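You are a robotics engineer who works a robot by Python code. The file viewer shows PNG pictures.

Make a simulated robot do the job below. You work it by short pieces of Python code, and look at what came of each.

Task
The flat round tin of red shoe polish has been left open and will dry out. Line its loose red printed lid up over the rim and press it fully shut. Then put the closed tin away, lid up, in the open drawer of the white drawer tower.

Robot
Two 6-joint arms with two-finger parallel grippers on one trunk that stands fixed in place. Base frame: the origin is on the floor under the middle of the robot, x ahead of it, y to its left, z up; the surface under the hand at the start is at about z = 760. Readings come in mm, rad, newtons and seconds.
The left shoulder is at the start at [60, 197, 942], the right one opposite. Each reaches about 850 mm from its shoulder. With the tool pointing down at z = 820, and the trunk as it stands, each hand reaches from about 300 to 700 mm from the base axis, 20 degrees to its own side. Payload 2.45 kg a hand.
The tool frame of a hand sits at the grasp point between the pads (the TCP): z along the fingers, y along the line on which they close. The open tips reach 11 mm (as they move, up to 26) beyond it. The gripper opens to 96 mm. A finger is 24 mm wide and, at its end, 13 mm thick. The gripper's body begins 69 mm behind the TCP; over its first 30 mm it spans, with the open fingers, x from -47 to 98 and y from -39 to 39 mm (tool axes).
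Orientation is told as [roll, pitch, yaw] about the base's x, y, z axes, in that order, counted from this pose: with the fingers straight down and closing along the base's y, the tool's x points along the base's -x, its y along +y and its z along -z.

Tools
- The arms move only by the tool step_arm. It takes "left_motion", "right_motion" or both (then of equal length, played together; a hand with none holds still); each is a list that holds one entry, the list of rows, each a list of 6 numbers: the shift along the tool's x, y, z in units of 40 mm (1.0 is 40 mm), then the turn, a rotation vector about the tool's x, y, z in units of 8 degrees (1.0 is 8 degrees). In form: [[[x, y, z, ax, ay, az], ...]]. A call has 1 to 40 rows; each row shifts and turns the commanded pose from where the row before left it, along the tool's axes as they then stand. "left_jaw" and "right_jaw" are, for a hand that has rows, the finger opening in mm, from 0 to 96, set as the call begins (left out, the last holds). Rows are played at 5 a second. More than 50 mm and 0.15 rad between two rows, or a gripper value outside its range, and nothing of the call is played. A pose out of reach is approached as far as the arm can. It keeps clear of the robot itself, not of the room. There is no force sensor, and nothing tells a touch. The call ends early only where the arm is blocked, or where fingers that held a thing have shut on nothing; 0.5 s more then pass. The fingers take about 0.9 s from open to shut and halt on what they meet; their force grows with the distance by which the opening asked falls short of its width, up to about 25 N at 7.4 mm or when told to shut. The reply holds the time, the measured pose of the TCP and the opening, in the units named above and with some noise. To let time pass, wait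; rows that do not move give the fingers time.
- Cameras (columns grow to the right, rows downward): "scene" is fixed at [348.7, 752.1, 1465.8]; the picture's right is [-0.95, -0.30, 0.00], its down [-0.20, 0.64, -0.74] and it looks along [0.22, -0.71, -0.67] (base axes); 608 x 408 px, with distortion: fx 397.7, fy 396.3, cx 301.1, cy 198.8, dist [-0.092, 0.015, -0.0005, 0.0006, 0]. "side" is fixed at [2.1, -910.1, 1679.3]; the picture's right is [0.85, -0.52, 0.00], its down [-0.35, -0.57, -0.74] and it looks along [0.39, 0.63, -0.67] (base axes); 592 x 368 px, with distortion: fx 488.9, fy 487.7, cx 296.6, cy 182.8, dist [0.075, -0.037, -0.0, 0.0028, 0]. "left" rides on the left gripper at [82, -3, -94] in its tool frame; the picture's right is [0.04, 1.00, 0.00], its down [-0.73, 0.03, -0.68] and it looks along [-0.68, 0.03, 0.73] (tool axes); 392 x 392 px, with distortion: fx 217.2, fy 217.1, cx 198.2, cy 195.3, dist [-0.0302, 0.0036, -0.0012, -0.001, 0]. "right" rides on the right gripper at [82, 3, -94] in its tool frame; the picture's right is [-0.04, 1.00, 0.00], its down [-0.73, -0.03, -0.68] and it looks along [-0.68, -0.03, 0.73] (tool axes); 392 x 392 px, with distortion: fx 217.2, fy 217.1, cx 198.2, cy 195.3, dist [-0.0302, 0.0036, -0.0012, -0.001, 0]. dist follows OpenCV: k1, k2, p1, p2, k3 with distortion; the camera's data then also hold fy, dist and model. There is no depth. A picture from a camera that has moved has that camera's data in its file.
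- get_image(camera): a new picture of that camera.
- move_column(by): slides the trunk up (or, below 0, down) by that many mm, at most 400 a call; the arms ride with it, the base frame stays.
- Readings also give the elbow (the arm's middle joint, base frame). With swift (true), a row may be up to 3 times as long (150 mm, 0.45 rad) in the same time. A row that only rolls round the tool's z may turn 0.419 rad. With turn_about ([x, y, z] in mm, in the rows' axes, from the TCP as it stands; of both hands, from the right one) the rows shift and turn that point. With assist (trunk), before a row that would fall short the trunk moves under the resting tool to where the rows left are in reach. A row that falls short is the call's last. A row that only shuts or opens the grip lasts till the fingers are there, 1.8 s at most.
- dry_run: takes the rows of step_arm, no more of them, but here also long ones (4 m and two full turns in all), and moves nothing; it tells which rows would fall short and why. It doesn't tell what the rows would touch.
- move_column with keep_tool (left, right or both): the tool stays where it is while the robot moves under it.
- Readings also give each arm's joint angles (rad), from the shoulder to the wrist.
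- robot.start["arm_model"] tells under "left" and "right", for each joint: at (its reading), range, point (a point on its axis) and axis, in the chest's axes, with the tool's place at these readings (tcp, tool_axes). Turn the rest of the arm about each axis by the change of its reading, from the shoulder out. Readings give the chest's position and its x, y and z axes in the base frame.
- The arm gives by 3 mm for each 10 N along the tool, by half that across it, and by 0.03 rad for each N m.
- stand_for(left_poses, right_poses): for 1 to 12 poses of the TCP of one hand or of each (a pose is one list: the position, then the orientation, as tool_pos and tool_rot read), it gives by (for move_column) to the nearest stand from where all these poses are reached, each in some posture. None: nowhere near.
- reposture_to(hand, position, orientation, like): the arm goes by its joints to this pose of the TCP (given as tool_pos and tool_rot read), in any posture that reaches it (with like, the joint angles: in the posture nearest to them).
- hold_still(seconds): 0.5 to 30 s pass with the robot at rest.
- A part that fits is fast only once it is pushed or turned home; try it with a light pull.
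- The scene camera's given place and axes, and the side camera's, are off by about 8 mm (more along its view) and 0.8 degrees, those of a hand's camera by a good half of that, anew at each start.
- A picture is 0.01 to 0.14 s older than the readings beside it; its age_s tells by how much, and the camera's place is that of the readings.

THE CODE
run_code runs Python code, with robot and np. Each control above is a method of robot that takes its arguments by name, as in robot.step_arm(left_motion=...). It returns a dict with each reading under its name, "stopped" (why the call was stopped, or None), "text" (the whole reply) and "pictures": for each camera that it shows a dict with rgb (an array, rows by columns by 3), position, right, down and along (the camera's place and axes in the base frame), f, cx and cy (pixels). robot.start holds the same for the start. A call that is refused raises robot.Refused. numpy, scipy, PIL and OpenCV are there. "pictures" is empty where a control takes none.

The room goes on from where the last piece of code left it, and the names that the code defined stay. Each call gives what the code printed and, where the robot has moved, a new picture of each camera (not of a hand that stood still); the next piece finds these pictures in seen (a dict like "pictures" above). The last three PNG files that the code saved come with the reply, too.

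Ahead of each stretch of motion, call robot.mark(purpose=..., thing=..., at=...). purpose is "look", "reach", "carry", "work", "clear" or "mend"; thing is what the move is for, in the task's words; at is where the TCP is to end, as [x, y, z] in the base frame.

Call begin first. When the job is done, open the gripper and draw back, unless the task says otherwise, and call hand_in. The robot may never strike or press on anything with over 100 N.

Request:
begin()

```text
The code runs in /workdir/runs/start0.
time: 0.0
left_tool_pos: [438.3, 25.5, 1043.4]
left_tool_rot: [-0.001, 0.0, 0.0]
left_opening: 96.3
left_joint angles: [-0.628, 0.464, 0.0, 1.36, -0.281, 1.531, 0.668]
left_elbow: [208.4, 193.9, 1243.4]
right_tool_pos: [440.3, -430.5, 1002.0]
right_tool_rot: [0.0, 0.0, 0.002]
right_opening: 95.7
right_joint angles: [0.311, 0.237, 0.0, 1.354, -0.335, 1.447, -0.286]
right_elbow: [167.9, -337.0, 1227.3]
trunk travel left (down, up): [-416.0, 174.0]
chest position: [-0.4, -0.7, 940.0]
chest axes: [[1.0, -0.0002, -0.0005], [0.0002, 1.0, 0.0], [0.0005, 0.0, 1.0]]
at 0 s; pictures: scene, right, left, side
```

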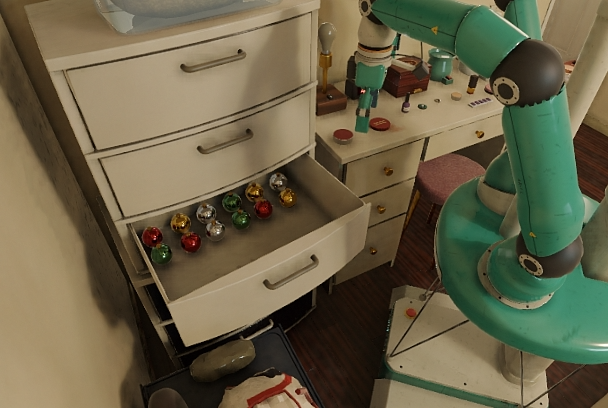

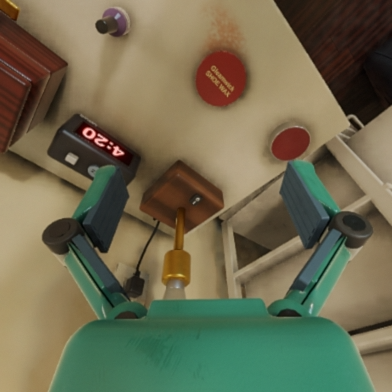

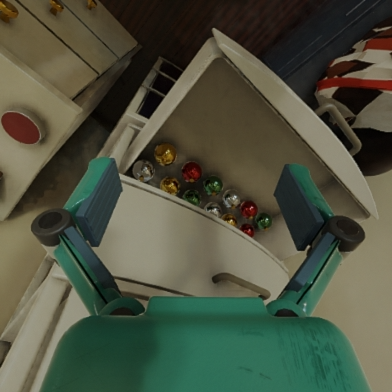

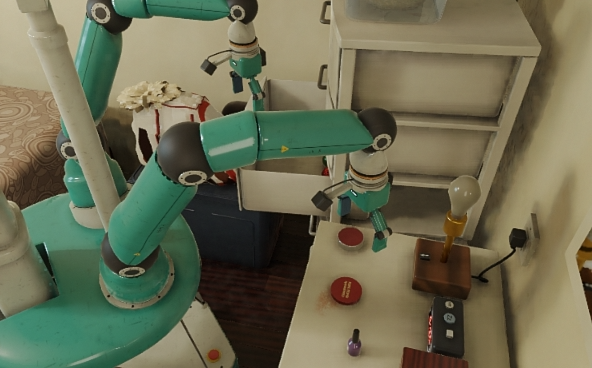

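```python
import cv2, json
from PIL import Image
st=robot.start
print(st.keys())
for k,v in st.items():
    if k not in('pictures','text'): print(k,v)
for c,p in st['pictures'].items():
    print(c,{k:(v if k!='rgb' else v.shape) for k,v in p.items()})
def save(p,name,s=3,box=None):
    im=p['rgb'] if isinstance(p,dict) else p
    if box: im=im[box[1]:box[3],box[0]:box[2]]
    im=cv2.resize(np.ascontiguousarray(im),None,fx=s,fy=s,interpolation=cv2.INTER_CUBIC)
    Image.fromarray(im).save(name)
P0=st['pictures']
save(P0['scene'],'a.png',2.5);save(P0['side'],'b.png',2.5);save(P0['right'],'c.png',3)
```

```text
dict_keys(['stopped', 'text', 'time', 'left_tool_pos', 'left_tool_rot', 'left_opening', 'left_joint angles', 'left_elbow', 'right_tool_pos', 'right_tool_rot', 'right_opening', 'right_joint angles', 'right_elbow', 'trunk travel left (down, up)', 'chest position', 'chest axes', 'pictures', 'arm_model'])
stopped None
time 0.0
left_tool_pos [438.3, 25.5, 1043.4]
left_tool_rot [-0.001, 0.0, 0.0]
left_opening 96.3
left_joint angles [-0.628, 0.464, 0.0, 1.36, -0.281, 1.531, 0.668]
left_elbow [208.4, 193.9, 1243.4]
right_tool_pos [440.3, -430.5, 1002.0]
right_tool_rot [0.0, 0.0, 0.002]
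right_opening 95.7
right_joint angles [0.311, 0.237, 0.0, 1.354, -0.335, 1.447, -0.286]
right_elbow [167.9, -337.0, 1227.3]
trunk travel left (down, up) [-416.0, 174.0]
chest position [-0.4, -0.7, 940.0]
chest axes [[1.0, -0.0002, -0.0005], [0.0002, 1.0, 0.0], [0.0005, 0.0, 1.0]]
arm_model {'left': {'at': [-0.62745, 0.46356, 0.0, 1.36031, -0.28152, 1.5303, 0.66881], 'range': [[-2.25147, 2.25147], [-1.46608, 2.05949], [0.0, 0.0], [0.03491, 2.56563], [-2.86234, 2.86234], [-2.00713, 2.00713], [-3.00197, 3.00197]], 'point': [[59.6, 143.0, -147.0], [59.5, 197.2, 1.5], [95.8, 203.3, 95.0], [206.2, 194.4, 304.5], [284.9, 144.7, 335.0], [436.9, 24.5, 327.2], [436.9, 24.5, 257.2]], 'axis': [[-0.0005, 0.3429, 0.9394], [0.5873, 0.7604, -0.2773], [0.0, 0.0, 0.0], [0.5873, 0.7604, -0.2773], [-0.7837, 0.6198, 0.0399], [0.6203, 0.7844, 0.0003], [-0.0007, 0.0002, 1.0]], 'slides': [False, False, False, False, False, False, False], 'tcp': [437.0, 24.5, 105.6], 'tool_axes': [[-1.0, 0.0003, -0.0007], [0.0003, 1.0, -0.0002], [0.0007, -0.0002, -1.0]]}, 'right': {'at': [0.31067, 0.23684, 0.0, 1.35455, -0.3351, 1.44618, -0.28588], 'range': [[-2.25147, 2.25147], [-1.46608, 2.05949], [0.0, 0.0], [0.03491, 2.56563], [-2.86234, 2.86234], [-2.00713, 2.00713], [-3.00197, 3.00197]], 'point': [[59.6, -142.9, -147.0], [59.5, -197.2, 1.5], [81.9, -237.4, 90.8], [167.0, -338.4, 287.6], [254.6, -376.3, 309.6], [439.2, -430.6, 285.6], [439.2, -430.6, 215.6]], 'axis': [[0.0005, 0.3429, -0.9394], [0.3056, 0.8944, 0.3266], [0.0, 0.0, 0.0], [0.3056, 0.8944, 0.3266], [0.952, -0.28, -0.1237], [0.2822, 0.9593, 0.0002], [0.0007, 0.0001, -1.0]], 'slides': [False, False, False, False, False, False, False], 'tcp': [439.3, -430.6, 64.0], 'tool_axes': [[-1.0, 0.0002, -0.0007], [0.0002, 1.0, 0.0001], [0.0007, 0.0001, -1.0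]]}}
scene {'position': array([ 348.7,  752.1, 1465.8]), 'right': array([-0.9532, -0.3024,  0.    ]), 'down': array([-0.2023,  0.6378, -0.7432]), 'along': array([ 0.2247, -0.7084, -0.6691]), 'f': 397.7, 'cx': 301.1, 'cy': 198.8, 'fy': 396.3, 'dist': array([-0.092 ,  0.015 , -0.0005,  0.0006,  0.    ]), 'model': 'radial', 'age_s': 0.075, 'rgb': (408, 608, 3)}
right {'position': array([ 357.1, -427. , 1095.2]), 'right': array([4.000e-02, 9.992e-01, 3.000e-04]), 'down': array([ 0.733 , -0.0296,  0.6796]), 'along': array([ 0.679 , -0.027 , -0.7336]), 'f': 217.2, 'cx': 198.2, 'cy': 195.3, 'fy': 217.1, 'dist': array([-0.0302,  0.0036, -0.0012, -0.001 ,  0.    ]), 'model': 'radial', 'age_s': 0.049, 'rgb': (392, 392, 3)}
left {'position': array([ 355.6,   21.3, 1136.8]), 'right': array([-4.020e-02,  9.992e-01, -6.000e-04]), 'down': array([0.7332, 0.0299, 0.6795]), 'along': array([ 0.6789,  0.0269, -0.7337]), 'f': 217.2, 'cx': 198.2, 'cy': 195.3, 'fy': 217.1, 'dist': array([-0.0302,  0.0036, -0.0012, -0.001 ,  0.    ]), 'model': 'radial', 'age_s': 0.032, 'rgb': (392, 392, 3)}
side {'position': array([   2.1, -910.1, 1679.3]), 'right': array([ 0.8532, -0.5216,  0.    ]), 'down': array([-0.3487, -0.5704, -0.7437]), 'along': array([ 0.3879,  0.6345, -0.6685]), 'f': 488.9, 'cx': 296.6, 'cy': 182.8, 'fy': 487.7, 'dist': array([ 0.075 , -0.037 , -0.    ,  0.0028,  0.    ]), 'model': 'radial', 'age_s': 0.117, 'rgb': (368, 592, 3)}
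at 0 s; pictures: a.png, b.png, c.png
```

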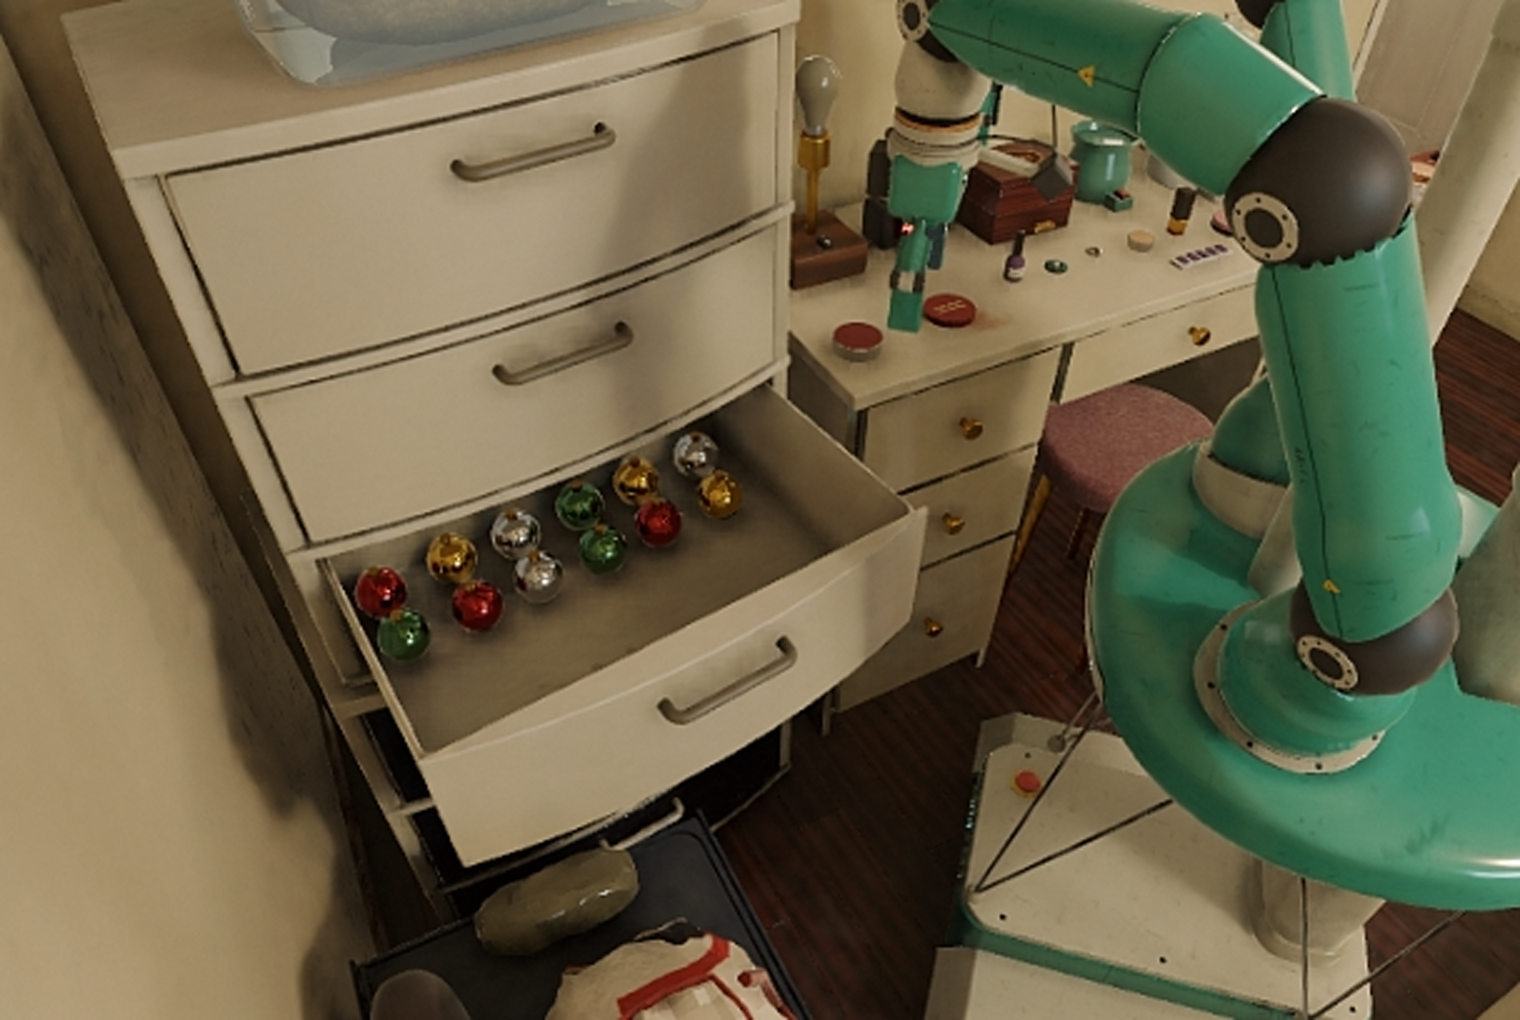

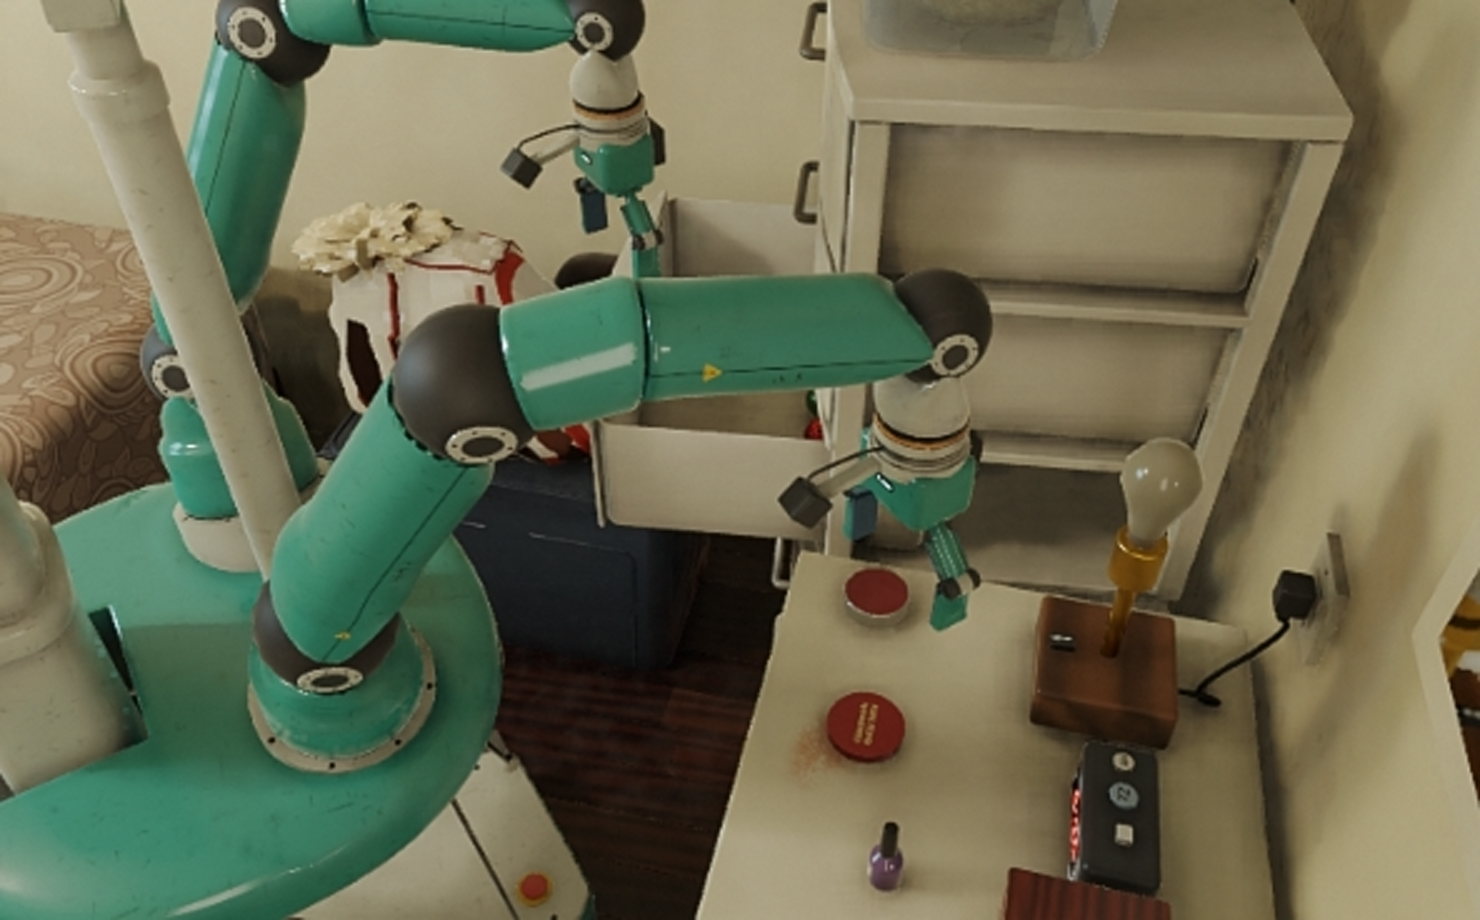

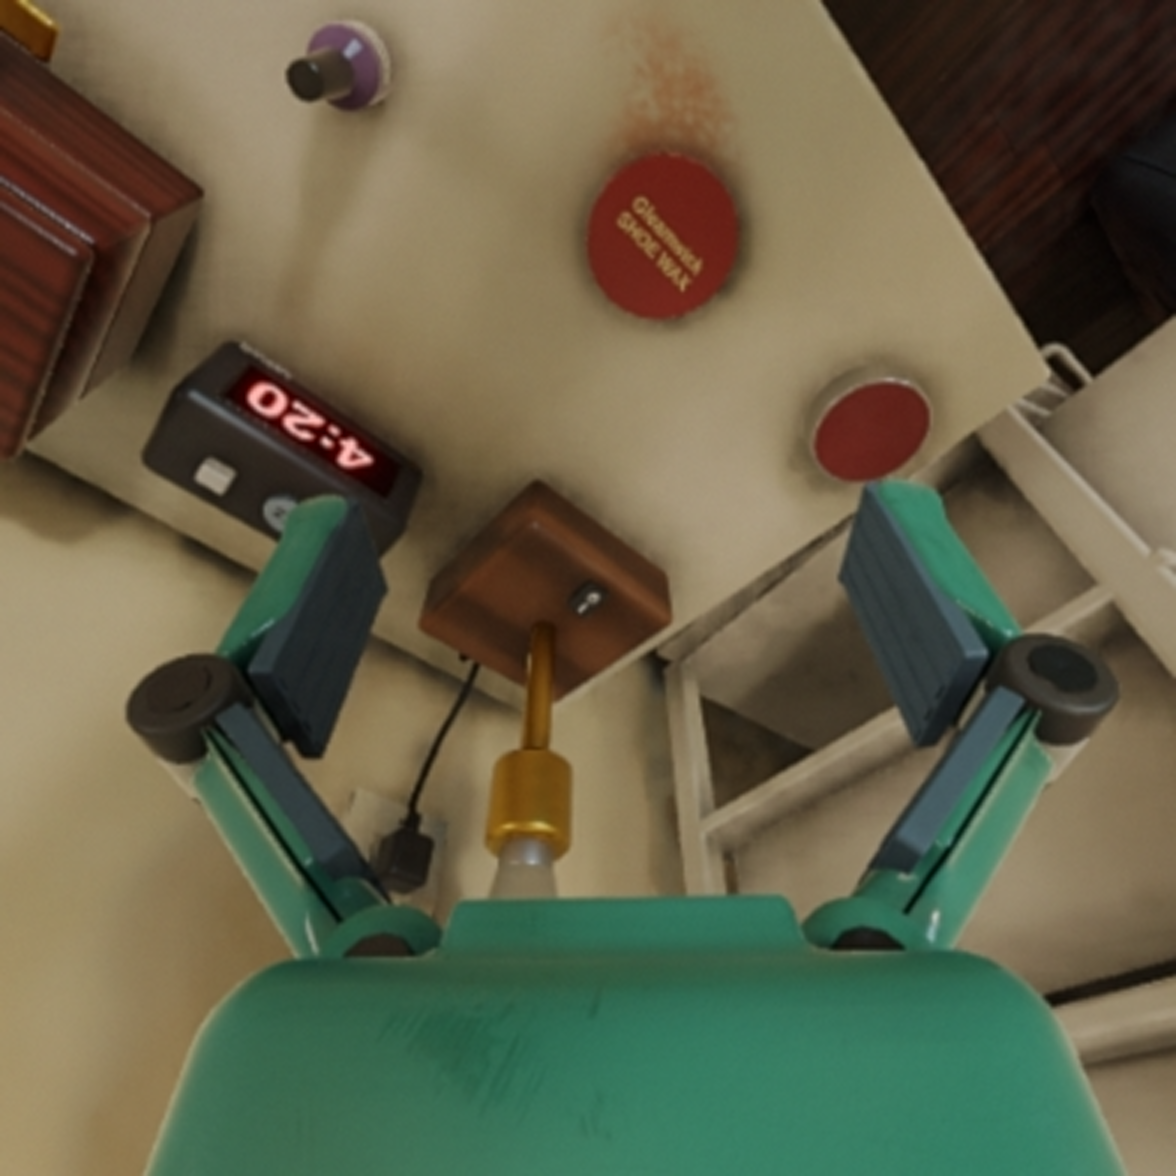

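```python
from scipy.spatial.transform import Rotation as Rot
from scipy.optimize import least_squares
def K(p): return np.array([[p['f'],0,p['cx']],[0,p.get('fy',p['f']),p['cy']],[0,0,1.]])
def Rc(p):
    M=np.array([p['right'],p['down'],p['along']],float)
    u,s,vt=np.linalg.svd(M); return u@vt
def ray(p,uv):
    uv=np.array(uv,float).reshape(-1,1,2)
    n=cv2.undistortPointsIter(uv,K(p),np.array(p['dist'],float),None,None,(cv2.TERM_CRITERIA_COUNT|cv2.TERM_CRITERIA_EPS,50,1e-9)).reshape(-1,2)
    d=np.c_[n,np.ones(len(n))]@Rc(p)
    return d/np.linalg.norm(d,axis=1,keepdims=True)
def onz(p,uv,z):
    d=ray(p,uv); o=np.array(p['position'],float)
    return o+d*((z-o[2])/d[:,2])[:,None]
def proj(p,X):
    X=np.array(X,float).reshape(-1,3)
    c=(X-np.array(p['position']))@Rc(p).T
    return cv2.projectPoints(c.reshape(-1,1,3),np.zeros(3),np.zeros(3),K(p),np.array(p['dist'],float))[0].reshape(-1,2)
def tri(obs):
    A=np.zeros((3,3));b=np.zeros(3)
    for p,uv in obs:
        d=ray(p,uv)[0];M=np.eye(3)-np.outer(d,d);A+=M;b+=M@np.array(p['position'])
    X=np.linalg.solve(A,b)
    return X,[np.round(proj(p,X)[0]-uv,1) for p,uv in obs]
def avg(cam,n=6):
    ims=[]
    for i in range(n):
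        r=robot.get_image(camera=cam); p=r['pictures'][cam]; ims.append(p)
    q=dict(ims[-1]); q['rgb']=np.mean([p['rgb'] for p in ims],0).round().astype(np.uint8)
    for k in('position','right','down','along'): q[k]=np.mean([p[k] for p in ims],0)
    return q
A0={c:avg(c,5) for c in ('scene','side','right','left')}
for c in A0: print(c,A0[c]['position'],A0[c]['along'])
def crop(p,cx,cy,h,s):
    im=np.pad(p['rgb'],((100,100),(100,100),(0,0)))
    im=im[cy-h+100:cy+h+100,cx-h+100:cx+h+100]
    return cv2.resize(np.ascontiguousarray(im),None,fx=s,fy=s,interpolation=cv2.INTER_CUBIC)
row1=np.hstack([crop(A0['scene'],343,136,25,10),crop(A0['side'],350,238,25,10),crop(A0['right'],290,143,25,10)])
row2=np.hstack([crop(A0['scene'],380,124,25,10),crop(A0['side'],346,290,25,10),crop(A0['left'],22,127,25,10)])
Image.fromarray(np.vstack([row1,row2])).save('a.png')
save(A0['left'],'b.png',3)
```

```text
scene [ 348.7  752.1 1465.8] [ 0.2247 -0.7084 -0.6691]
side [   2.1 -910.1 1679.3] [ 0.3879  0.6345 -0.6685]
right [ 357.1 -427.  1095.2] [ 0.679  -0.027  -0.7336]
left [ 355.6   21.3 1136.8] [ 0.6789  0.0269 -0.7337]
at 0 s; pictures: a.png, b.png
```

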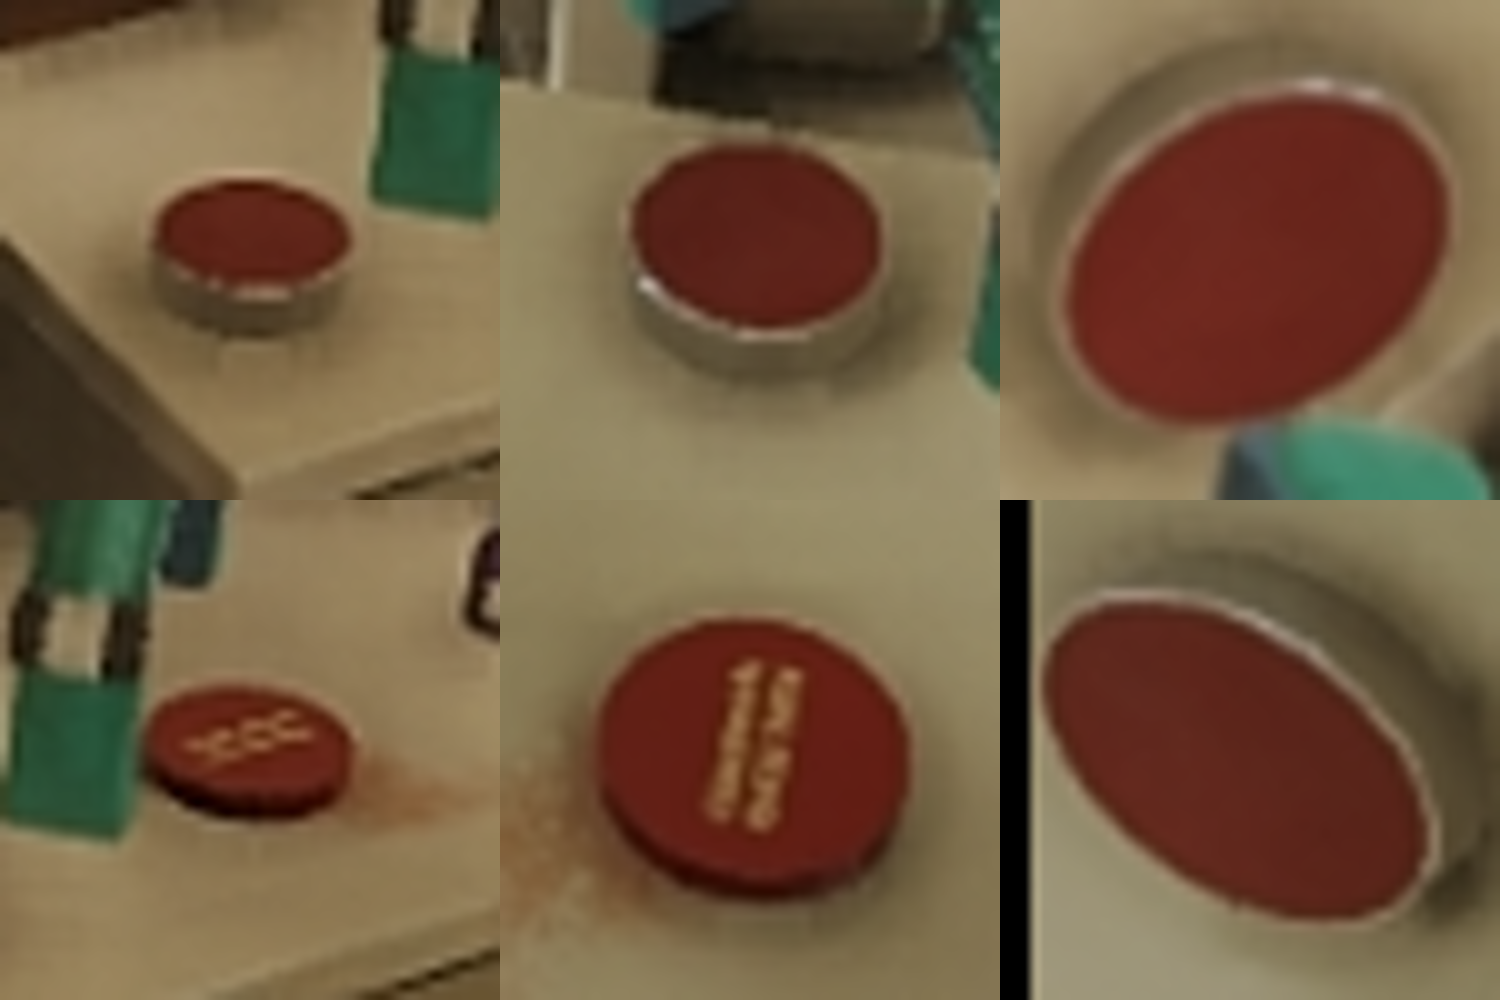

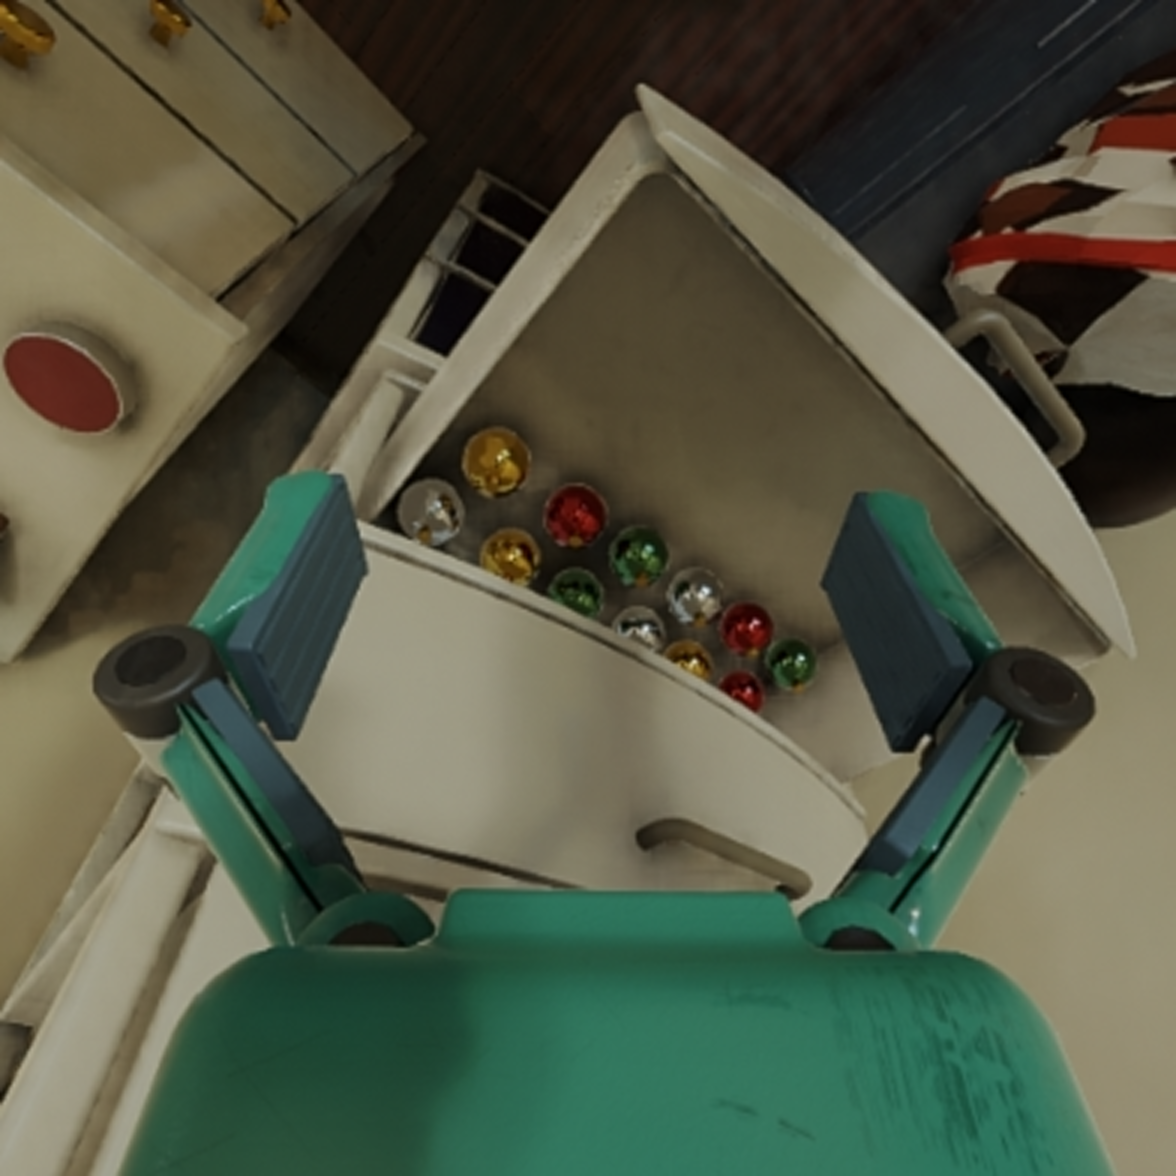

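```python
from scipy import ndimage as ndi
def redness(rgb):
    f=rgb.astype(float)
    return (f[...,0]-f[...,1])/(f[...,0]+f[...,1]+10)
def edge_pts(p,c,rmax,n=72,rmin=3,chan=None,thr=None):
    # outermost red -> non red transition along rays (uses G channel half level)
    R=redness(p['rgb']); G=p['rgb'][...,1].astype(float)
    out=[]
    for a in np.linspace(0,2*np.pi,n,endpoint=False):
        rr=np.arange(rmin,rmax,0.1)
        xs=c[0]+rr*np.cos(a);ys=c[1]+rr*np.sin(a)
        v=ndi.map_coordinates(R,[ys,xs],order=1,mode='constant')
        i=np.where(v>(thr or 0.27))[0]
        if len(i)==0 or i[-1]>len(rr)-3: continue
        out.append((xs[i[-1]],ys[i[-1]]))
    return np.array(out)
tinpx={'scene':(342.7,134),'side':(350.2,236),'right':(290.3,143.3),'left':(20.5,127.5)}
lidpx={'scene':(379.5,122.8),'side':(345.8,289.7),'right':(220.8,78.5)}
print(tri([(A0[c],tinpx[c]) for c in tinpx]))
print(tri([(A0[c],tinpx[c]) for c in ('right','left')]))
print(tri([(A0[c],lidpx[c]) for c in lidpx]))
def fitcirc(P):
    A=np.c_[2*P[:,:2],np.ones(len(P))]; b=(P[:,:2]**2).sum(1)
    s=np.linalg.lstsq(A,b,rcond=None)[0]
    x0=[s[0],s[1],np.sqrt(s[2]+s[0]**2+s[1]**2)]
    r=least_squares(lambda x:np.hypot(P[:,0]-x[0],P[:,1]-x[1])-x[2],x0,loss='soft_l1',f_scale=0.3)
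    return np.round(r.x,2),round(float(np.median(abs(r.fun))),2)
for c,rm in zip(tinpx,(13,17,26,26)):
    e=edge_pts(A0[c],tinpx[c],rm)
    print('tin',c,fitcirc(onz(A0[c],e,778)))
for c,rm in zip(lidpx,(13,19,30)):
    e=edge_pts(A0[c],lidpx[c],rm)
    print('lid',c,fitcirc(onz(A0[c],e,768)))
# drawer points
pts={'front right inner top':{'scene':(915/2.5,510/2.5),'left':(640/3,112/3),'side':(603/2.5,424/2.5)},
'front left inner top':{'scene':(424/2.5,756/2.5),'left':(1108/3,652/3),'side':(670/2.5,198/2.5)},
'gold1':{'scene':(718/2.5,494/2.5),'left':(496/3,461/3)},
'silver1':{'scene':(696/2.5,454/2.5),'left':(431/3,512/3)},
'red1':{'scene':(658/2.5,522/2.5),'left':(575/3,514/3)},
'green1':{'scene':(602/2.5,548/2.5),'left':(638/3,555/3)},
'silver2':{'scene':(538/2.5,577/2.5),'left':(695/3,596/3)},
'red2':{'scene':(477/2.5,605/2.5),'left':(746/3,628/3)},
'green2':{'scene':(404/2.5,635/2.5),'left':(790/3,663/3)},
'deskcorner':{'scene':(853/2.5,400/2.5),'left':(246/3,328/3),'side':(799/2.5,552/2.5),'right':(1049/3,374/3)},
}
for k,v in pts.items():
    X,e=tri([(A0[c],np.array(uv)-0.33) for c,uv in v.items()]); print(k,X.round(1),e)
```

```text
(array([ 537.86958819, -288.51749345,  783.19514691]), [array([1.5, 2.6]), array([ 0.6, -2.3]), array([-1.9,  0.1]), array([-2.4,  1.8])])
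(array([ 537.00934709, -284.83200894,  781.36097785]), [array([ 0.1, -1. ]), array([0.1, 0.9])])
(array([ 440.31316545, -406.15180425,  777.31847957]), [array([1.4, 1.7]), array([ 0.8, -3.5]), array([-4.7,  0.7])])
tin scene (array([ 547.47, -310.9 ,   29.28]), 0.54)
tin side (array([ 535.55, -290.42,   28.99]), 0.2)
tin right (array([ 542.76, -283.02,   29.55]), 0.17)
tin left (array([ 538.81, -288.  ,   29.04]), 0.24)
lid scene (array([ 447.28, -424.18,   40.83]), 1.22)
lid side (array([ 436.47, -408.81,   36.45]), 0.74)
lid right (array([ 444.16, -399.51,   35.17]), 0.28)
front right inner top [402.   38.  816.4] [array([4.2, 1.9]), array([-2.8, 11. ]), array([-0.5, -0.6])]
front left inner top [708.6 426.9 814.4] [array([3.8, 3. ]), array([-0. ,  0.8]), array([ 1.7, -1.3])]
gold1 [639.6 -47.7 698.8] [array([1.9, 1.9]), array([-0.7,  3.2])]
silver1 [ 688.3 -104.6  701.7] [array([1.5, 1.8]), array([-0.8,  2.8])]
red1 [689.6  15.2 696.7] [array([1.8, 1.9]), array([-0.8,  2.8])]
green1 [733.  72. 696.] [array([1.8, 2. ]), array([-0.8,  2.7])]
silver2 [782.5 130.7 693.5] [array([1.6, 1.9]), array([-0.7,  2.2])]
red2 [824.2 187.7 694.2] [array([1.7, 2.2]), array([-0.7,  2.3])]
green2 [877.2 245.9 692.2] [array([1.6, 2.1]), array([-0.6,  2. ])]
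deskcorner [ 516.8 -185.9  758. ] [array([1.9, 3.4]), array([-3.5,  4.4]), array([ 0.9, -2.2]), array([-0.3, -2. ])]
at 0 s; pictures: none, as the robot has not moved
```

```python
R0=np.diag([-1.,1,-1])
def Rtool(rpy): return Rot.from_euler('xyz',rpy).as_matrix()@R0
cmd={h:[np.array(st[h+'_tool_pos'],float),Rtool([0,0,0])] for h in('left','right')}
def rows_to(h,poses,commit=True):
    p,R=cmd[h]; rows=[]
    for q,Q in poses:
        d=R.T@(np.array(q)-p)/40; a=np.degrees(Rot.from_matrix(R.T@Q).as_rotvec())/8
        rows.append([float(x) for x in (*d,*a)]); p,R=np.array(q,float),Q
    if commit: cmd[h]=[p,R]
    return rows
def ease(n):
    t=np.arange(1,n+1)/n
    return 0.5*(1-np.cos(np.pi*t))*0.7+0.3*t
def line(h,q,rpy=None,n=None,v=25):
    p,R=cmd[h]; Q=R if rpy is None else Rtool(rpy); q=np.array(q,float)
    w=Rot.from_matrix(R.T@Q).as_rotvec()
    if n is None: n=int(max(2,np.ceil(np.linalg.norm(q-p)/v),np.ceil(np.linalg.norm(w)/0.09)))
    return [(p+(q-p)*s,R@Rot.from_rotvec(w*s).as_matrix()) for s in ease(n)]
def show(r,h='right'):
    print('t',r['time'],'stopped',r['stopped'],'pos',r[h+'_tool_pos'],'rot',r[h+'_tool_rot'],'open',r[h+'_opening'],'cmd',cmd[h][0].round(1))
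def go(h,poses,jaw=None):
    kw={h+'_motion':[rows_to(h,poses)]}
    if jaw is not None: kw[h+'_jaw']=jaw
    r=robot.step_arm(**kw); show(r,h); return r
def snap(cam='right',n=6):
    rs=[robot.get_image(camera=cam) for i in range(n)]
    ims=[r['pictures'][cam] for r in rs]
    q=dict(ims[-1]); q['rgb']=np.mean([p['rgb'] for p in ims],0).round().astype(np.uint8)
    for k in('position','right','down','along'): q[k]=np.mean([p[k] for p in ims],0)
    q['last']=rs[-1]
    return q
q=snap(); print(q['last']['text'])
robot.mark(purpose='reach',thing='red printed lid',at=[441,-403,782])
r1=go('right',line('right',[441,-403,880],n=6))
V1=snap(); print(V1['last']['text'])
save(V1,'a.png',3)
```

```text
taken
t 2.3 stopped None pos [439.3, -403.1, 880.8] rot [0.0, 0.0, 0.002] open 95.7 cmd [ 441. -403.  880.]
taken
at 2 s; pictures: scene, right, side, a.png
```

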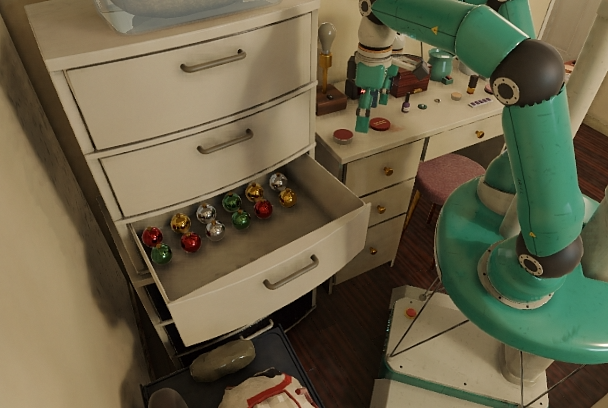

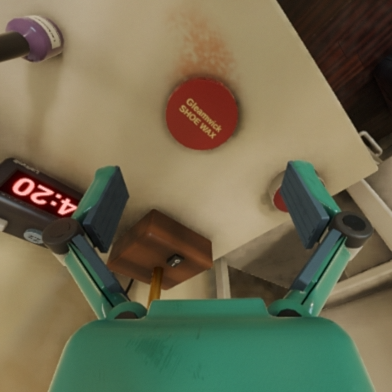

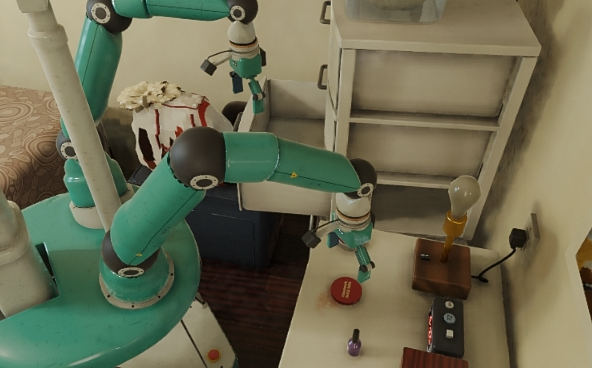

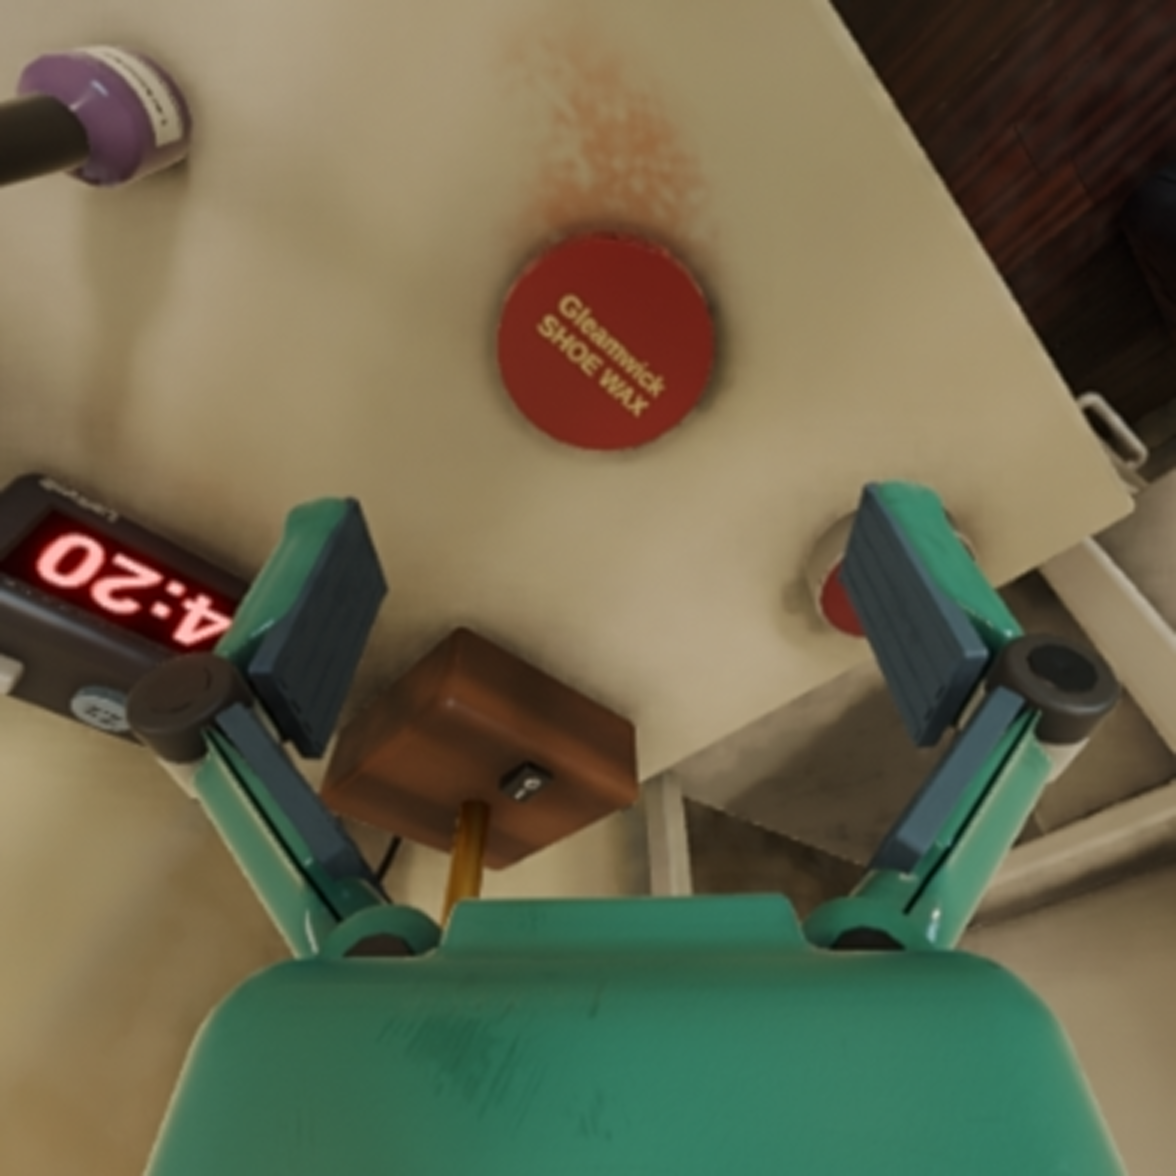

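```python
V0=A0['right']
print(V1['last'].keys())
for v in (V0,V1,seen['right']): print(v['position'],v['right'],v['down'],v['along'])
print(r1['text'])
for z in (765,770,775,780):
    print(z,fitcirc(onz(V0,edge_pts(V0,(220.8,78.5),30),z)),fitcirc(onz(V1,edge_pts(V1,(202,113),42),z)))
def gridcrop(p,x0,y0,x1,y1,s,step=10,gamma=1.0,pts=None):
    im=p['rgb'][y0:y1,x0:x1].astype(float)/255
    im=(im**gamma*255).astype(np.uint8)
    im=cv2.resize(np.ascontiguousarray(im),None,fx=s,fy=s,interpolation=cv2.INTER_CUBIC)
    if step:
      for x in range((x0+step-1)//step*step,x1,step):
        X=int((x-x0+0.5)*s); cv2.putText(im,str(x),(X-10,12),0,0.4,(255,255,0),1)
        for y in range((y0+step-1)//step*step,y1,step):
            Y=int((y-y0+0.5)*s); cv2.drawMarker(im,(X,Y),(255,255,0),cv2.MARKER_CROSS,5,1)
      for y in range((y0+step-1)//step*step,y1,step):
        cv2.putText(im,str(y),(0,int((y-y0+0.5)*s)+4),0,0.4,(255,255,0),1)
    for P,col in (pts or []):
        for u,v in P: cv2.circle(im,(int(round((u-x0+0.5)*s-0.5)),int(round((v-y0+0.5)*s-0.5))),1,col,-1)
    return im
Image.fromarray(np.hstack([gridcrop(V1,70,150,140,260,9,gamma=0.6),gridcrop(V1,270,150,340,260,9,gamma=0.6)])).save('a.png')
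Image.fromarray(gridcrop(V1,150,60,255,165,9,gamma=0.7)).save('b.png')
```

```text
dict_keys(['stopped', 'text', 'taken', 'pictures'])
[ 357.1 -427.  1095.2] [4.000e-02 9.992e-01 3.000e-04] [ 0.733  -0.0296  0.6796] [ 0.679  -0.027  -0.7336]
[ 357.  -400.2  973.7] [ 0.0422  0.9991 -0.0016] [ 0.7339 -0.0299  0.6787] [ 0.6781 -0.0298 -0.7345]
[ 357.  -400.2  973.7] [ 0.0422  0.9991 -0.0016] [ 0.7339 -0.0299  0.6787] [ 0.6781 -0.0298 -0.7345]
time: 2.3
left_tool_pos: [437.9, 25.2, 1043.1]
left_tool_rot: [-0.001, 0.001, 0.0]
left_opening: 96.3
left_joint angles: [-0.628, 0.463, 0.0, 1.361, -0.281, 1.529, 0.67]
left_elbow: [205.1, 195.7, 1243.9]
right_tool_pos: [439.3, -403.1, 880.8]
right_tool_rot: [0.0, 0.0, 0.002]
right_opening: 95.7
right_joint angles: [0.347, 0.291, 0.0, 1.714, -0.382, 1.045, -0.169]
right_elbow: [181.6, -344.6, 1217.1]
right joints allow a turn about the tool's z of: [3.142, -2.793]
trunk travel left (down, up): [-416.0, 174.0]
chest position: [-0.4, -0.7, 940.0]
chest axes: [[1.0, -0.0002, -0.0005], [0.0002, 1.0, 0.0], [0.0005, 0.0, 1.0]]
765 (array([ 444.96, -399.26,   35.49]), 0.28) (array([ 445.48, -401.01,   35.87]), 0.35)
770 (array([ 443.63, -399.68,   34.96]), 0.28) (array([ 443.36, -400.99,   35.01]), 0.35)
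775 (array([ 442.3 , -400.1 ,   34.42]), 0.27) (array([ 441.24, -400.97,   34.15]), 0.34)
780 (array([ 440.97, -400.52,   33.88]), 0.27) (array([ 439.11, -400.95,   33.3 ]), 0.33)
at 2 s; pictures: a.png, b.png
```

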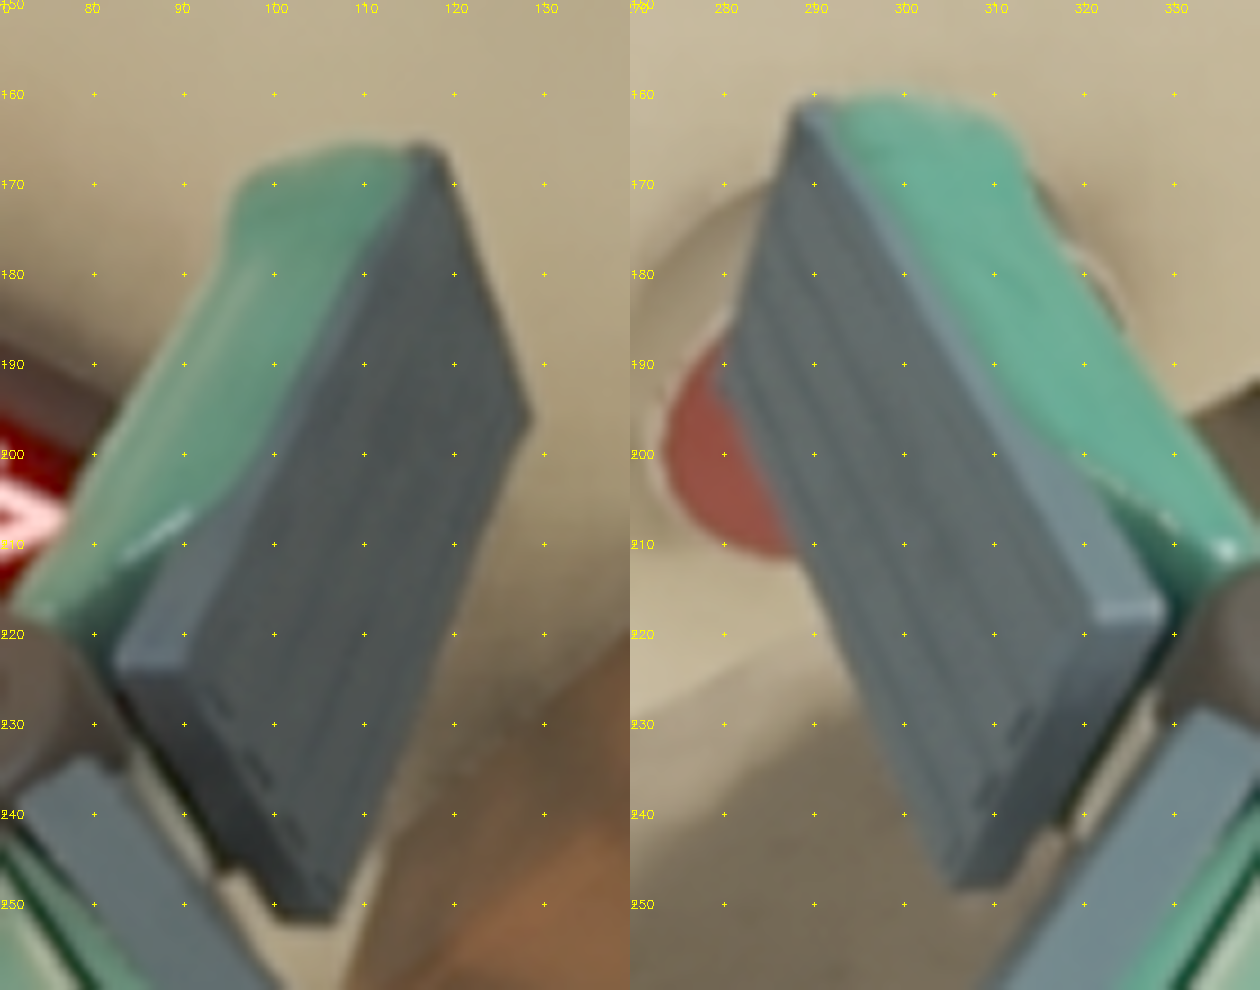

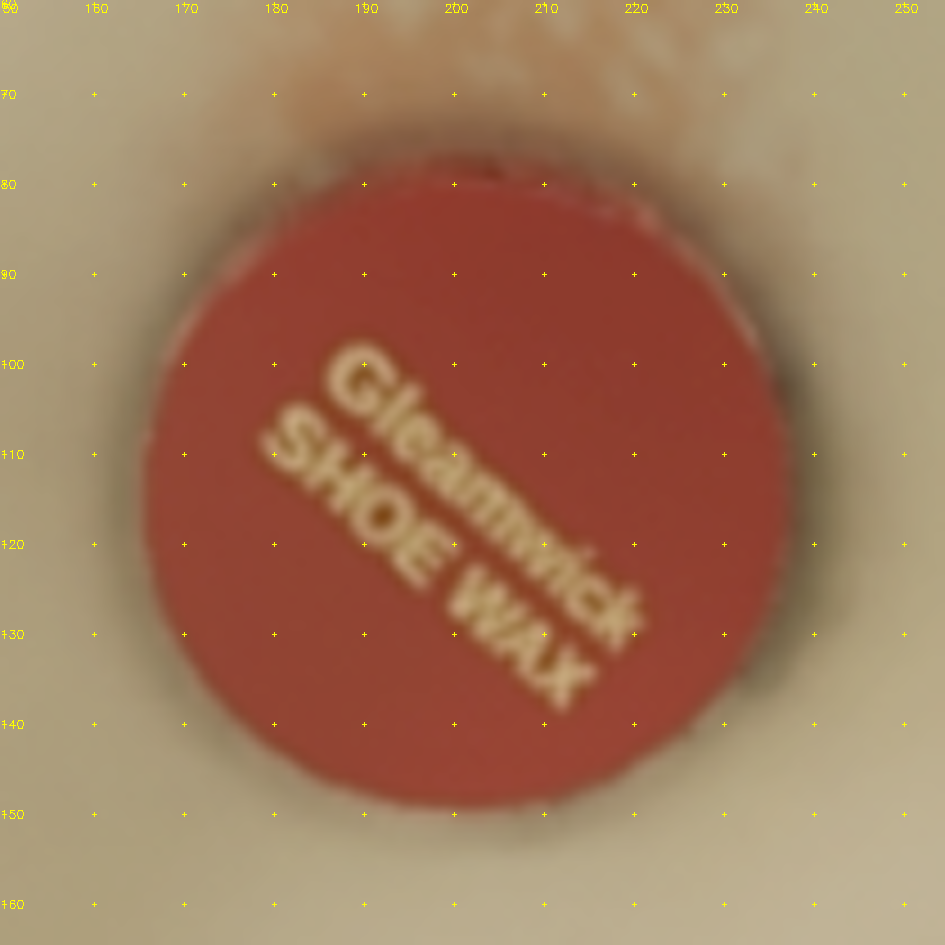

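```python
# nominal camera in tool frame
Rt1=Rtool(r1['right_tool_rot'])
Rct=Rc(V1)@Rt1   # rows: right, down, along in tool axes
print(Rct, Rt1.T@(V1['position']-np.array(r1['right_tool_pos'])), Rtool(st['right_tool_rot']).T@(V0['position']-np.array(st['right_tool_pos'])))
print(Rc(V0)@Rtool(st['right_tool_rot']))
ct=np.array([82.3,3.2,-93.6])
def toolcam(dx=np.zeros(6)):
    q={k:V1[k] for k in('f','fy','cx','cy','dist')}
    M=Rct@Rot.from_rotvec(dx[3:]).as_matrix().T
    q['right'],q['down'],q['along']=M; q['position']=ct+dx[:3]; return q
padL=np.array([(118.3,165.7),(129,196),(89.7,223.3),(106.3,252.3)]);padR=np.array([(287.7,160.7),(278.7,191.3),(321.3,218.3),(305.7,248.3)])
tc=toolcam()
for P,y in((padL,-48),(padR,48)):
    d=ray(tc,P); print((ct+d*((y-ct[1])/d[:,1])[:,None]).round(1))
def padres(dx,w,zb,zt=11,hw=48):
    tc=toolcam(dx); out=[]
    for P,y in((padL,-hw),(padR,hw)):
        out.append((proj(tc,[(w,y,zt),(-w,y,zt),(w,y,zb),(-w,y,zb)])-P).ravel())
    return np.concatenate(out)
r=least_squares(lambda x:np.r_[padres(x[:6],x[6],x[7])/0.5,x[:3]/3,x[3:6]/0.006],np.r_[np.zeros(6),11,-28])
print(r.x.round(4),r.fun.round(1), np.sqrt(np.diag(np.linalg.inv(r.jac.T@r.jac))).round(4))
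```

```text
[[-0.04418817  0.99902195  0.00159739]
 [-0.73377352 -0.03137069 -0.67866951]
 [-0.67795563 -0.03116129  0.73444206]] [ 82.2940354    3.06459409 -92.9       ] [ 83.1928336    3.66639289 -93.2       ]
[[-4.20305854e-02  9.99116278e-01 -3.03703382e-04]
 [-7.32949042e-01 -3.10400973e-02 -6.79575025e-01]
 [-6.78983897e-01 -2.83403370e-02  7.33605952e-01]]
[[  9.6 -48.   13.4]
 [-15.1 -48.   13.4]
 [ 10.8 -48.  -32.2]
 [-11.7 -48.  -32.6]]
[[ 15.5  48.    3.7]
 [ -7.   48.    4.4]
 [ 17.2  48.  -38.5]
 [ -3.3  48.  -38.5]]
[-3.47150e+00 -2.82710e+00  1.86320e+00 -2.00000e-04  1.61000e-02
 -5.60000e-03  1.10928e+01 -3.19701e+01] [-0.4  0.3 -2.1 -2.1  0.7  0.4  1.2  1.8  1.7 -0.2  2.9 -1.1 -1.7 -1.
 -1.9  1.4 -1.2 -0.9  0.6 -0.   2.7 -0.9] [0.3762 0.554  0.5197 0.003  0.0044 0.0034 0.1278 0.3015]
at 2 s; pictures: none, as the robot has not moved
```

```python
r2=go('right',line('right',[444,-403.5,812],n=4),jaw=86)
V2=snap()
print(V2['position'],V2['right'],V2['down'],V2['along'])
save(V2,'a.png',3)
```

```text
t 3.5 stopped None pos [442.8, -403.8, 812.6] rot [0.0, 0.002, 0.002] open 86.2 cmd [ 444.  -403.5  812. ]
[ 360.7 -401.9  906.7] [0.0398 0.9992 0.0014] [ 0.7352 -0.0302  0.6772] [ 0.6766 -0.0259 -0.7359]
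at 4 s; pictures: scene, right, side, a.png
```

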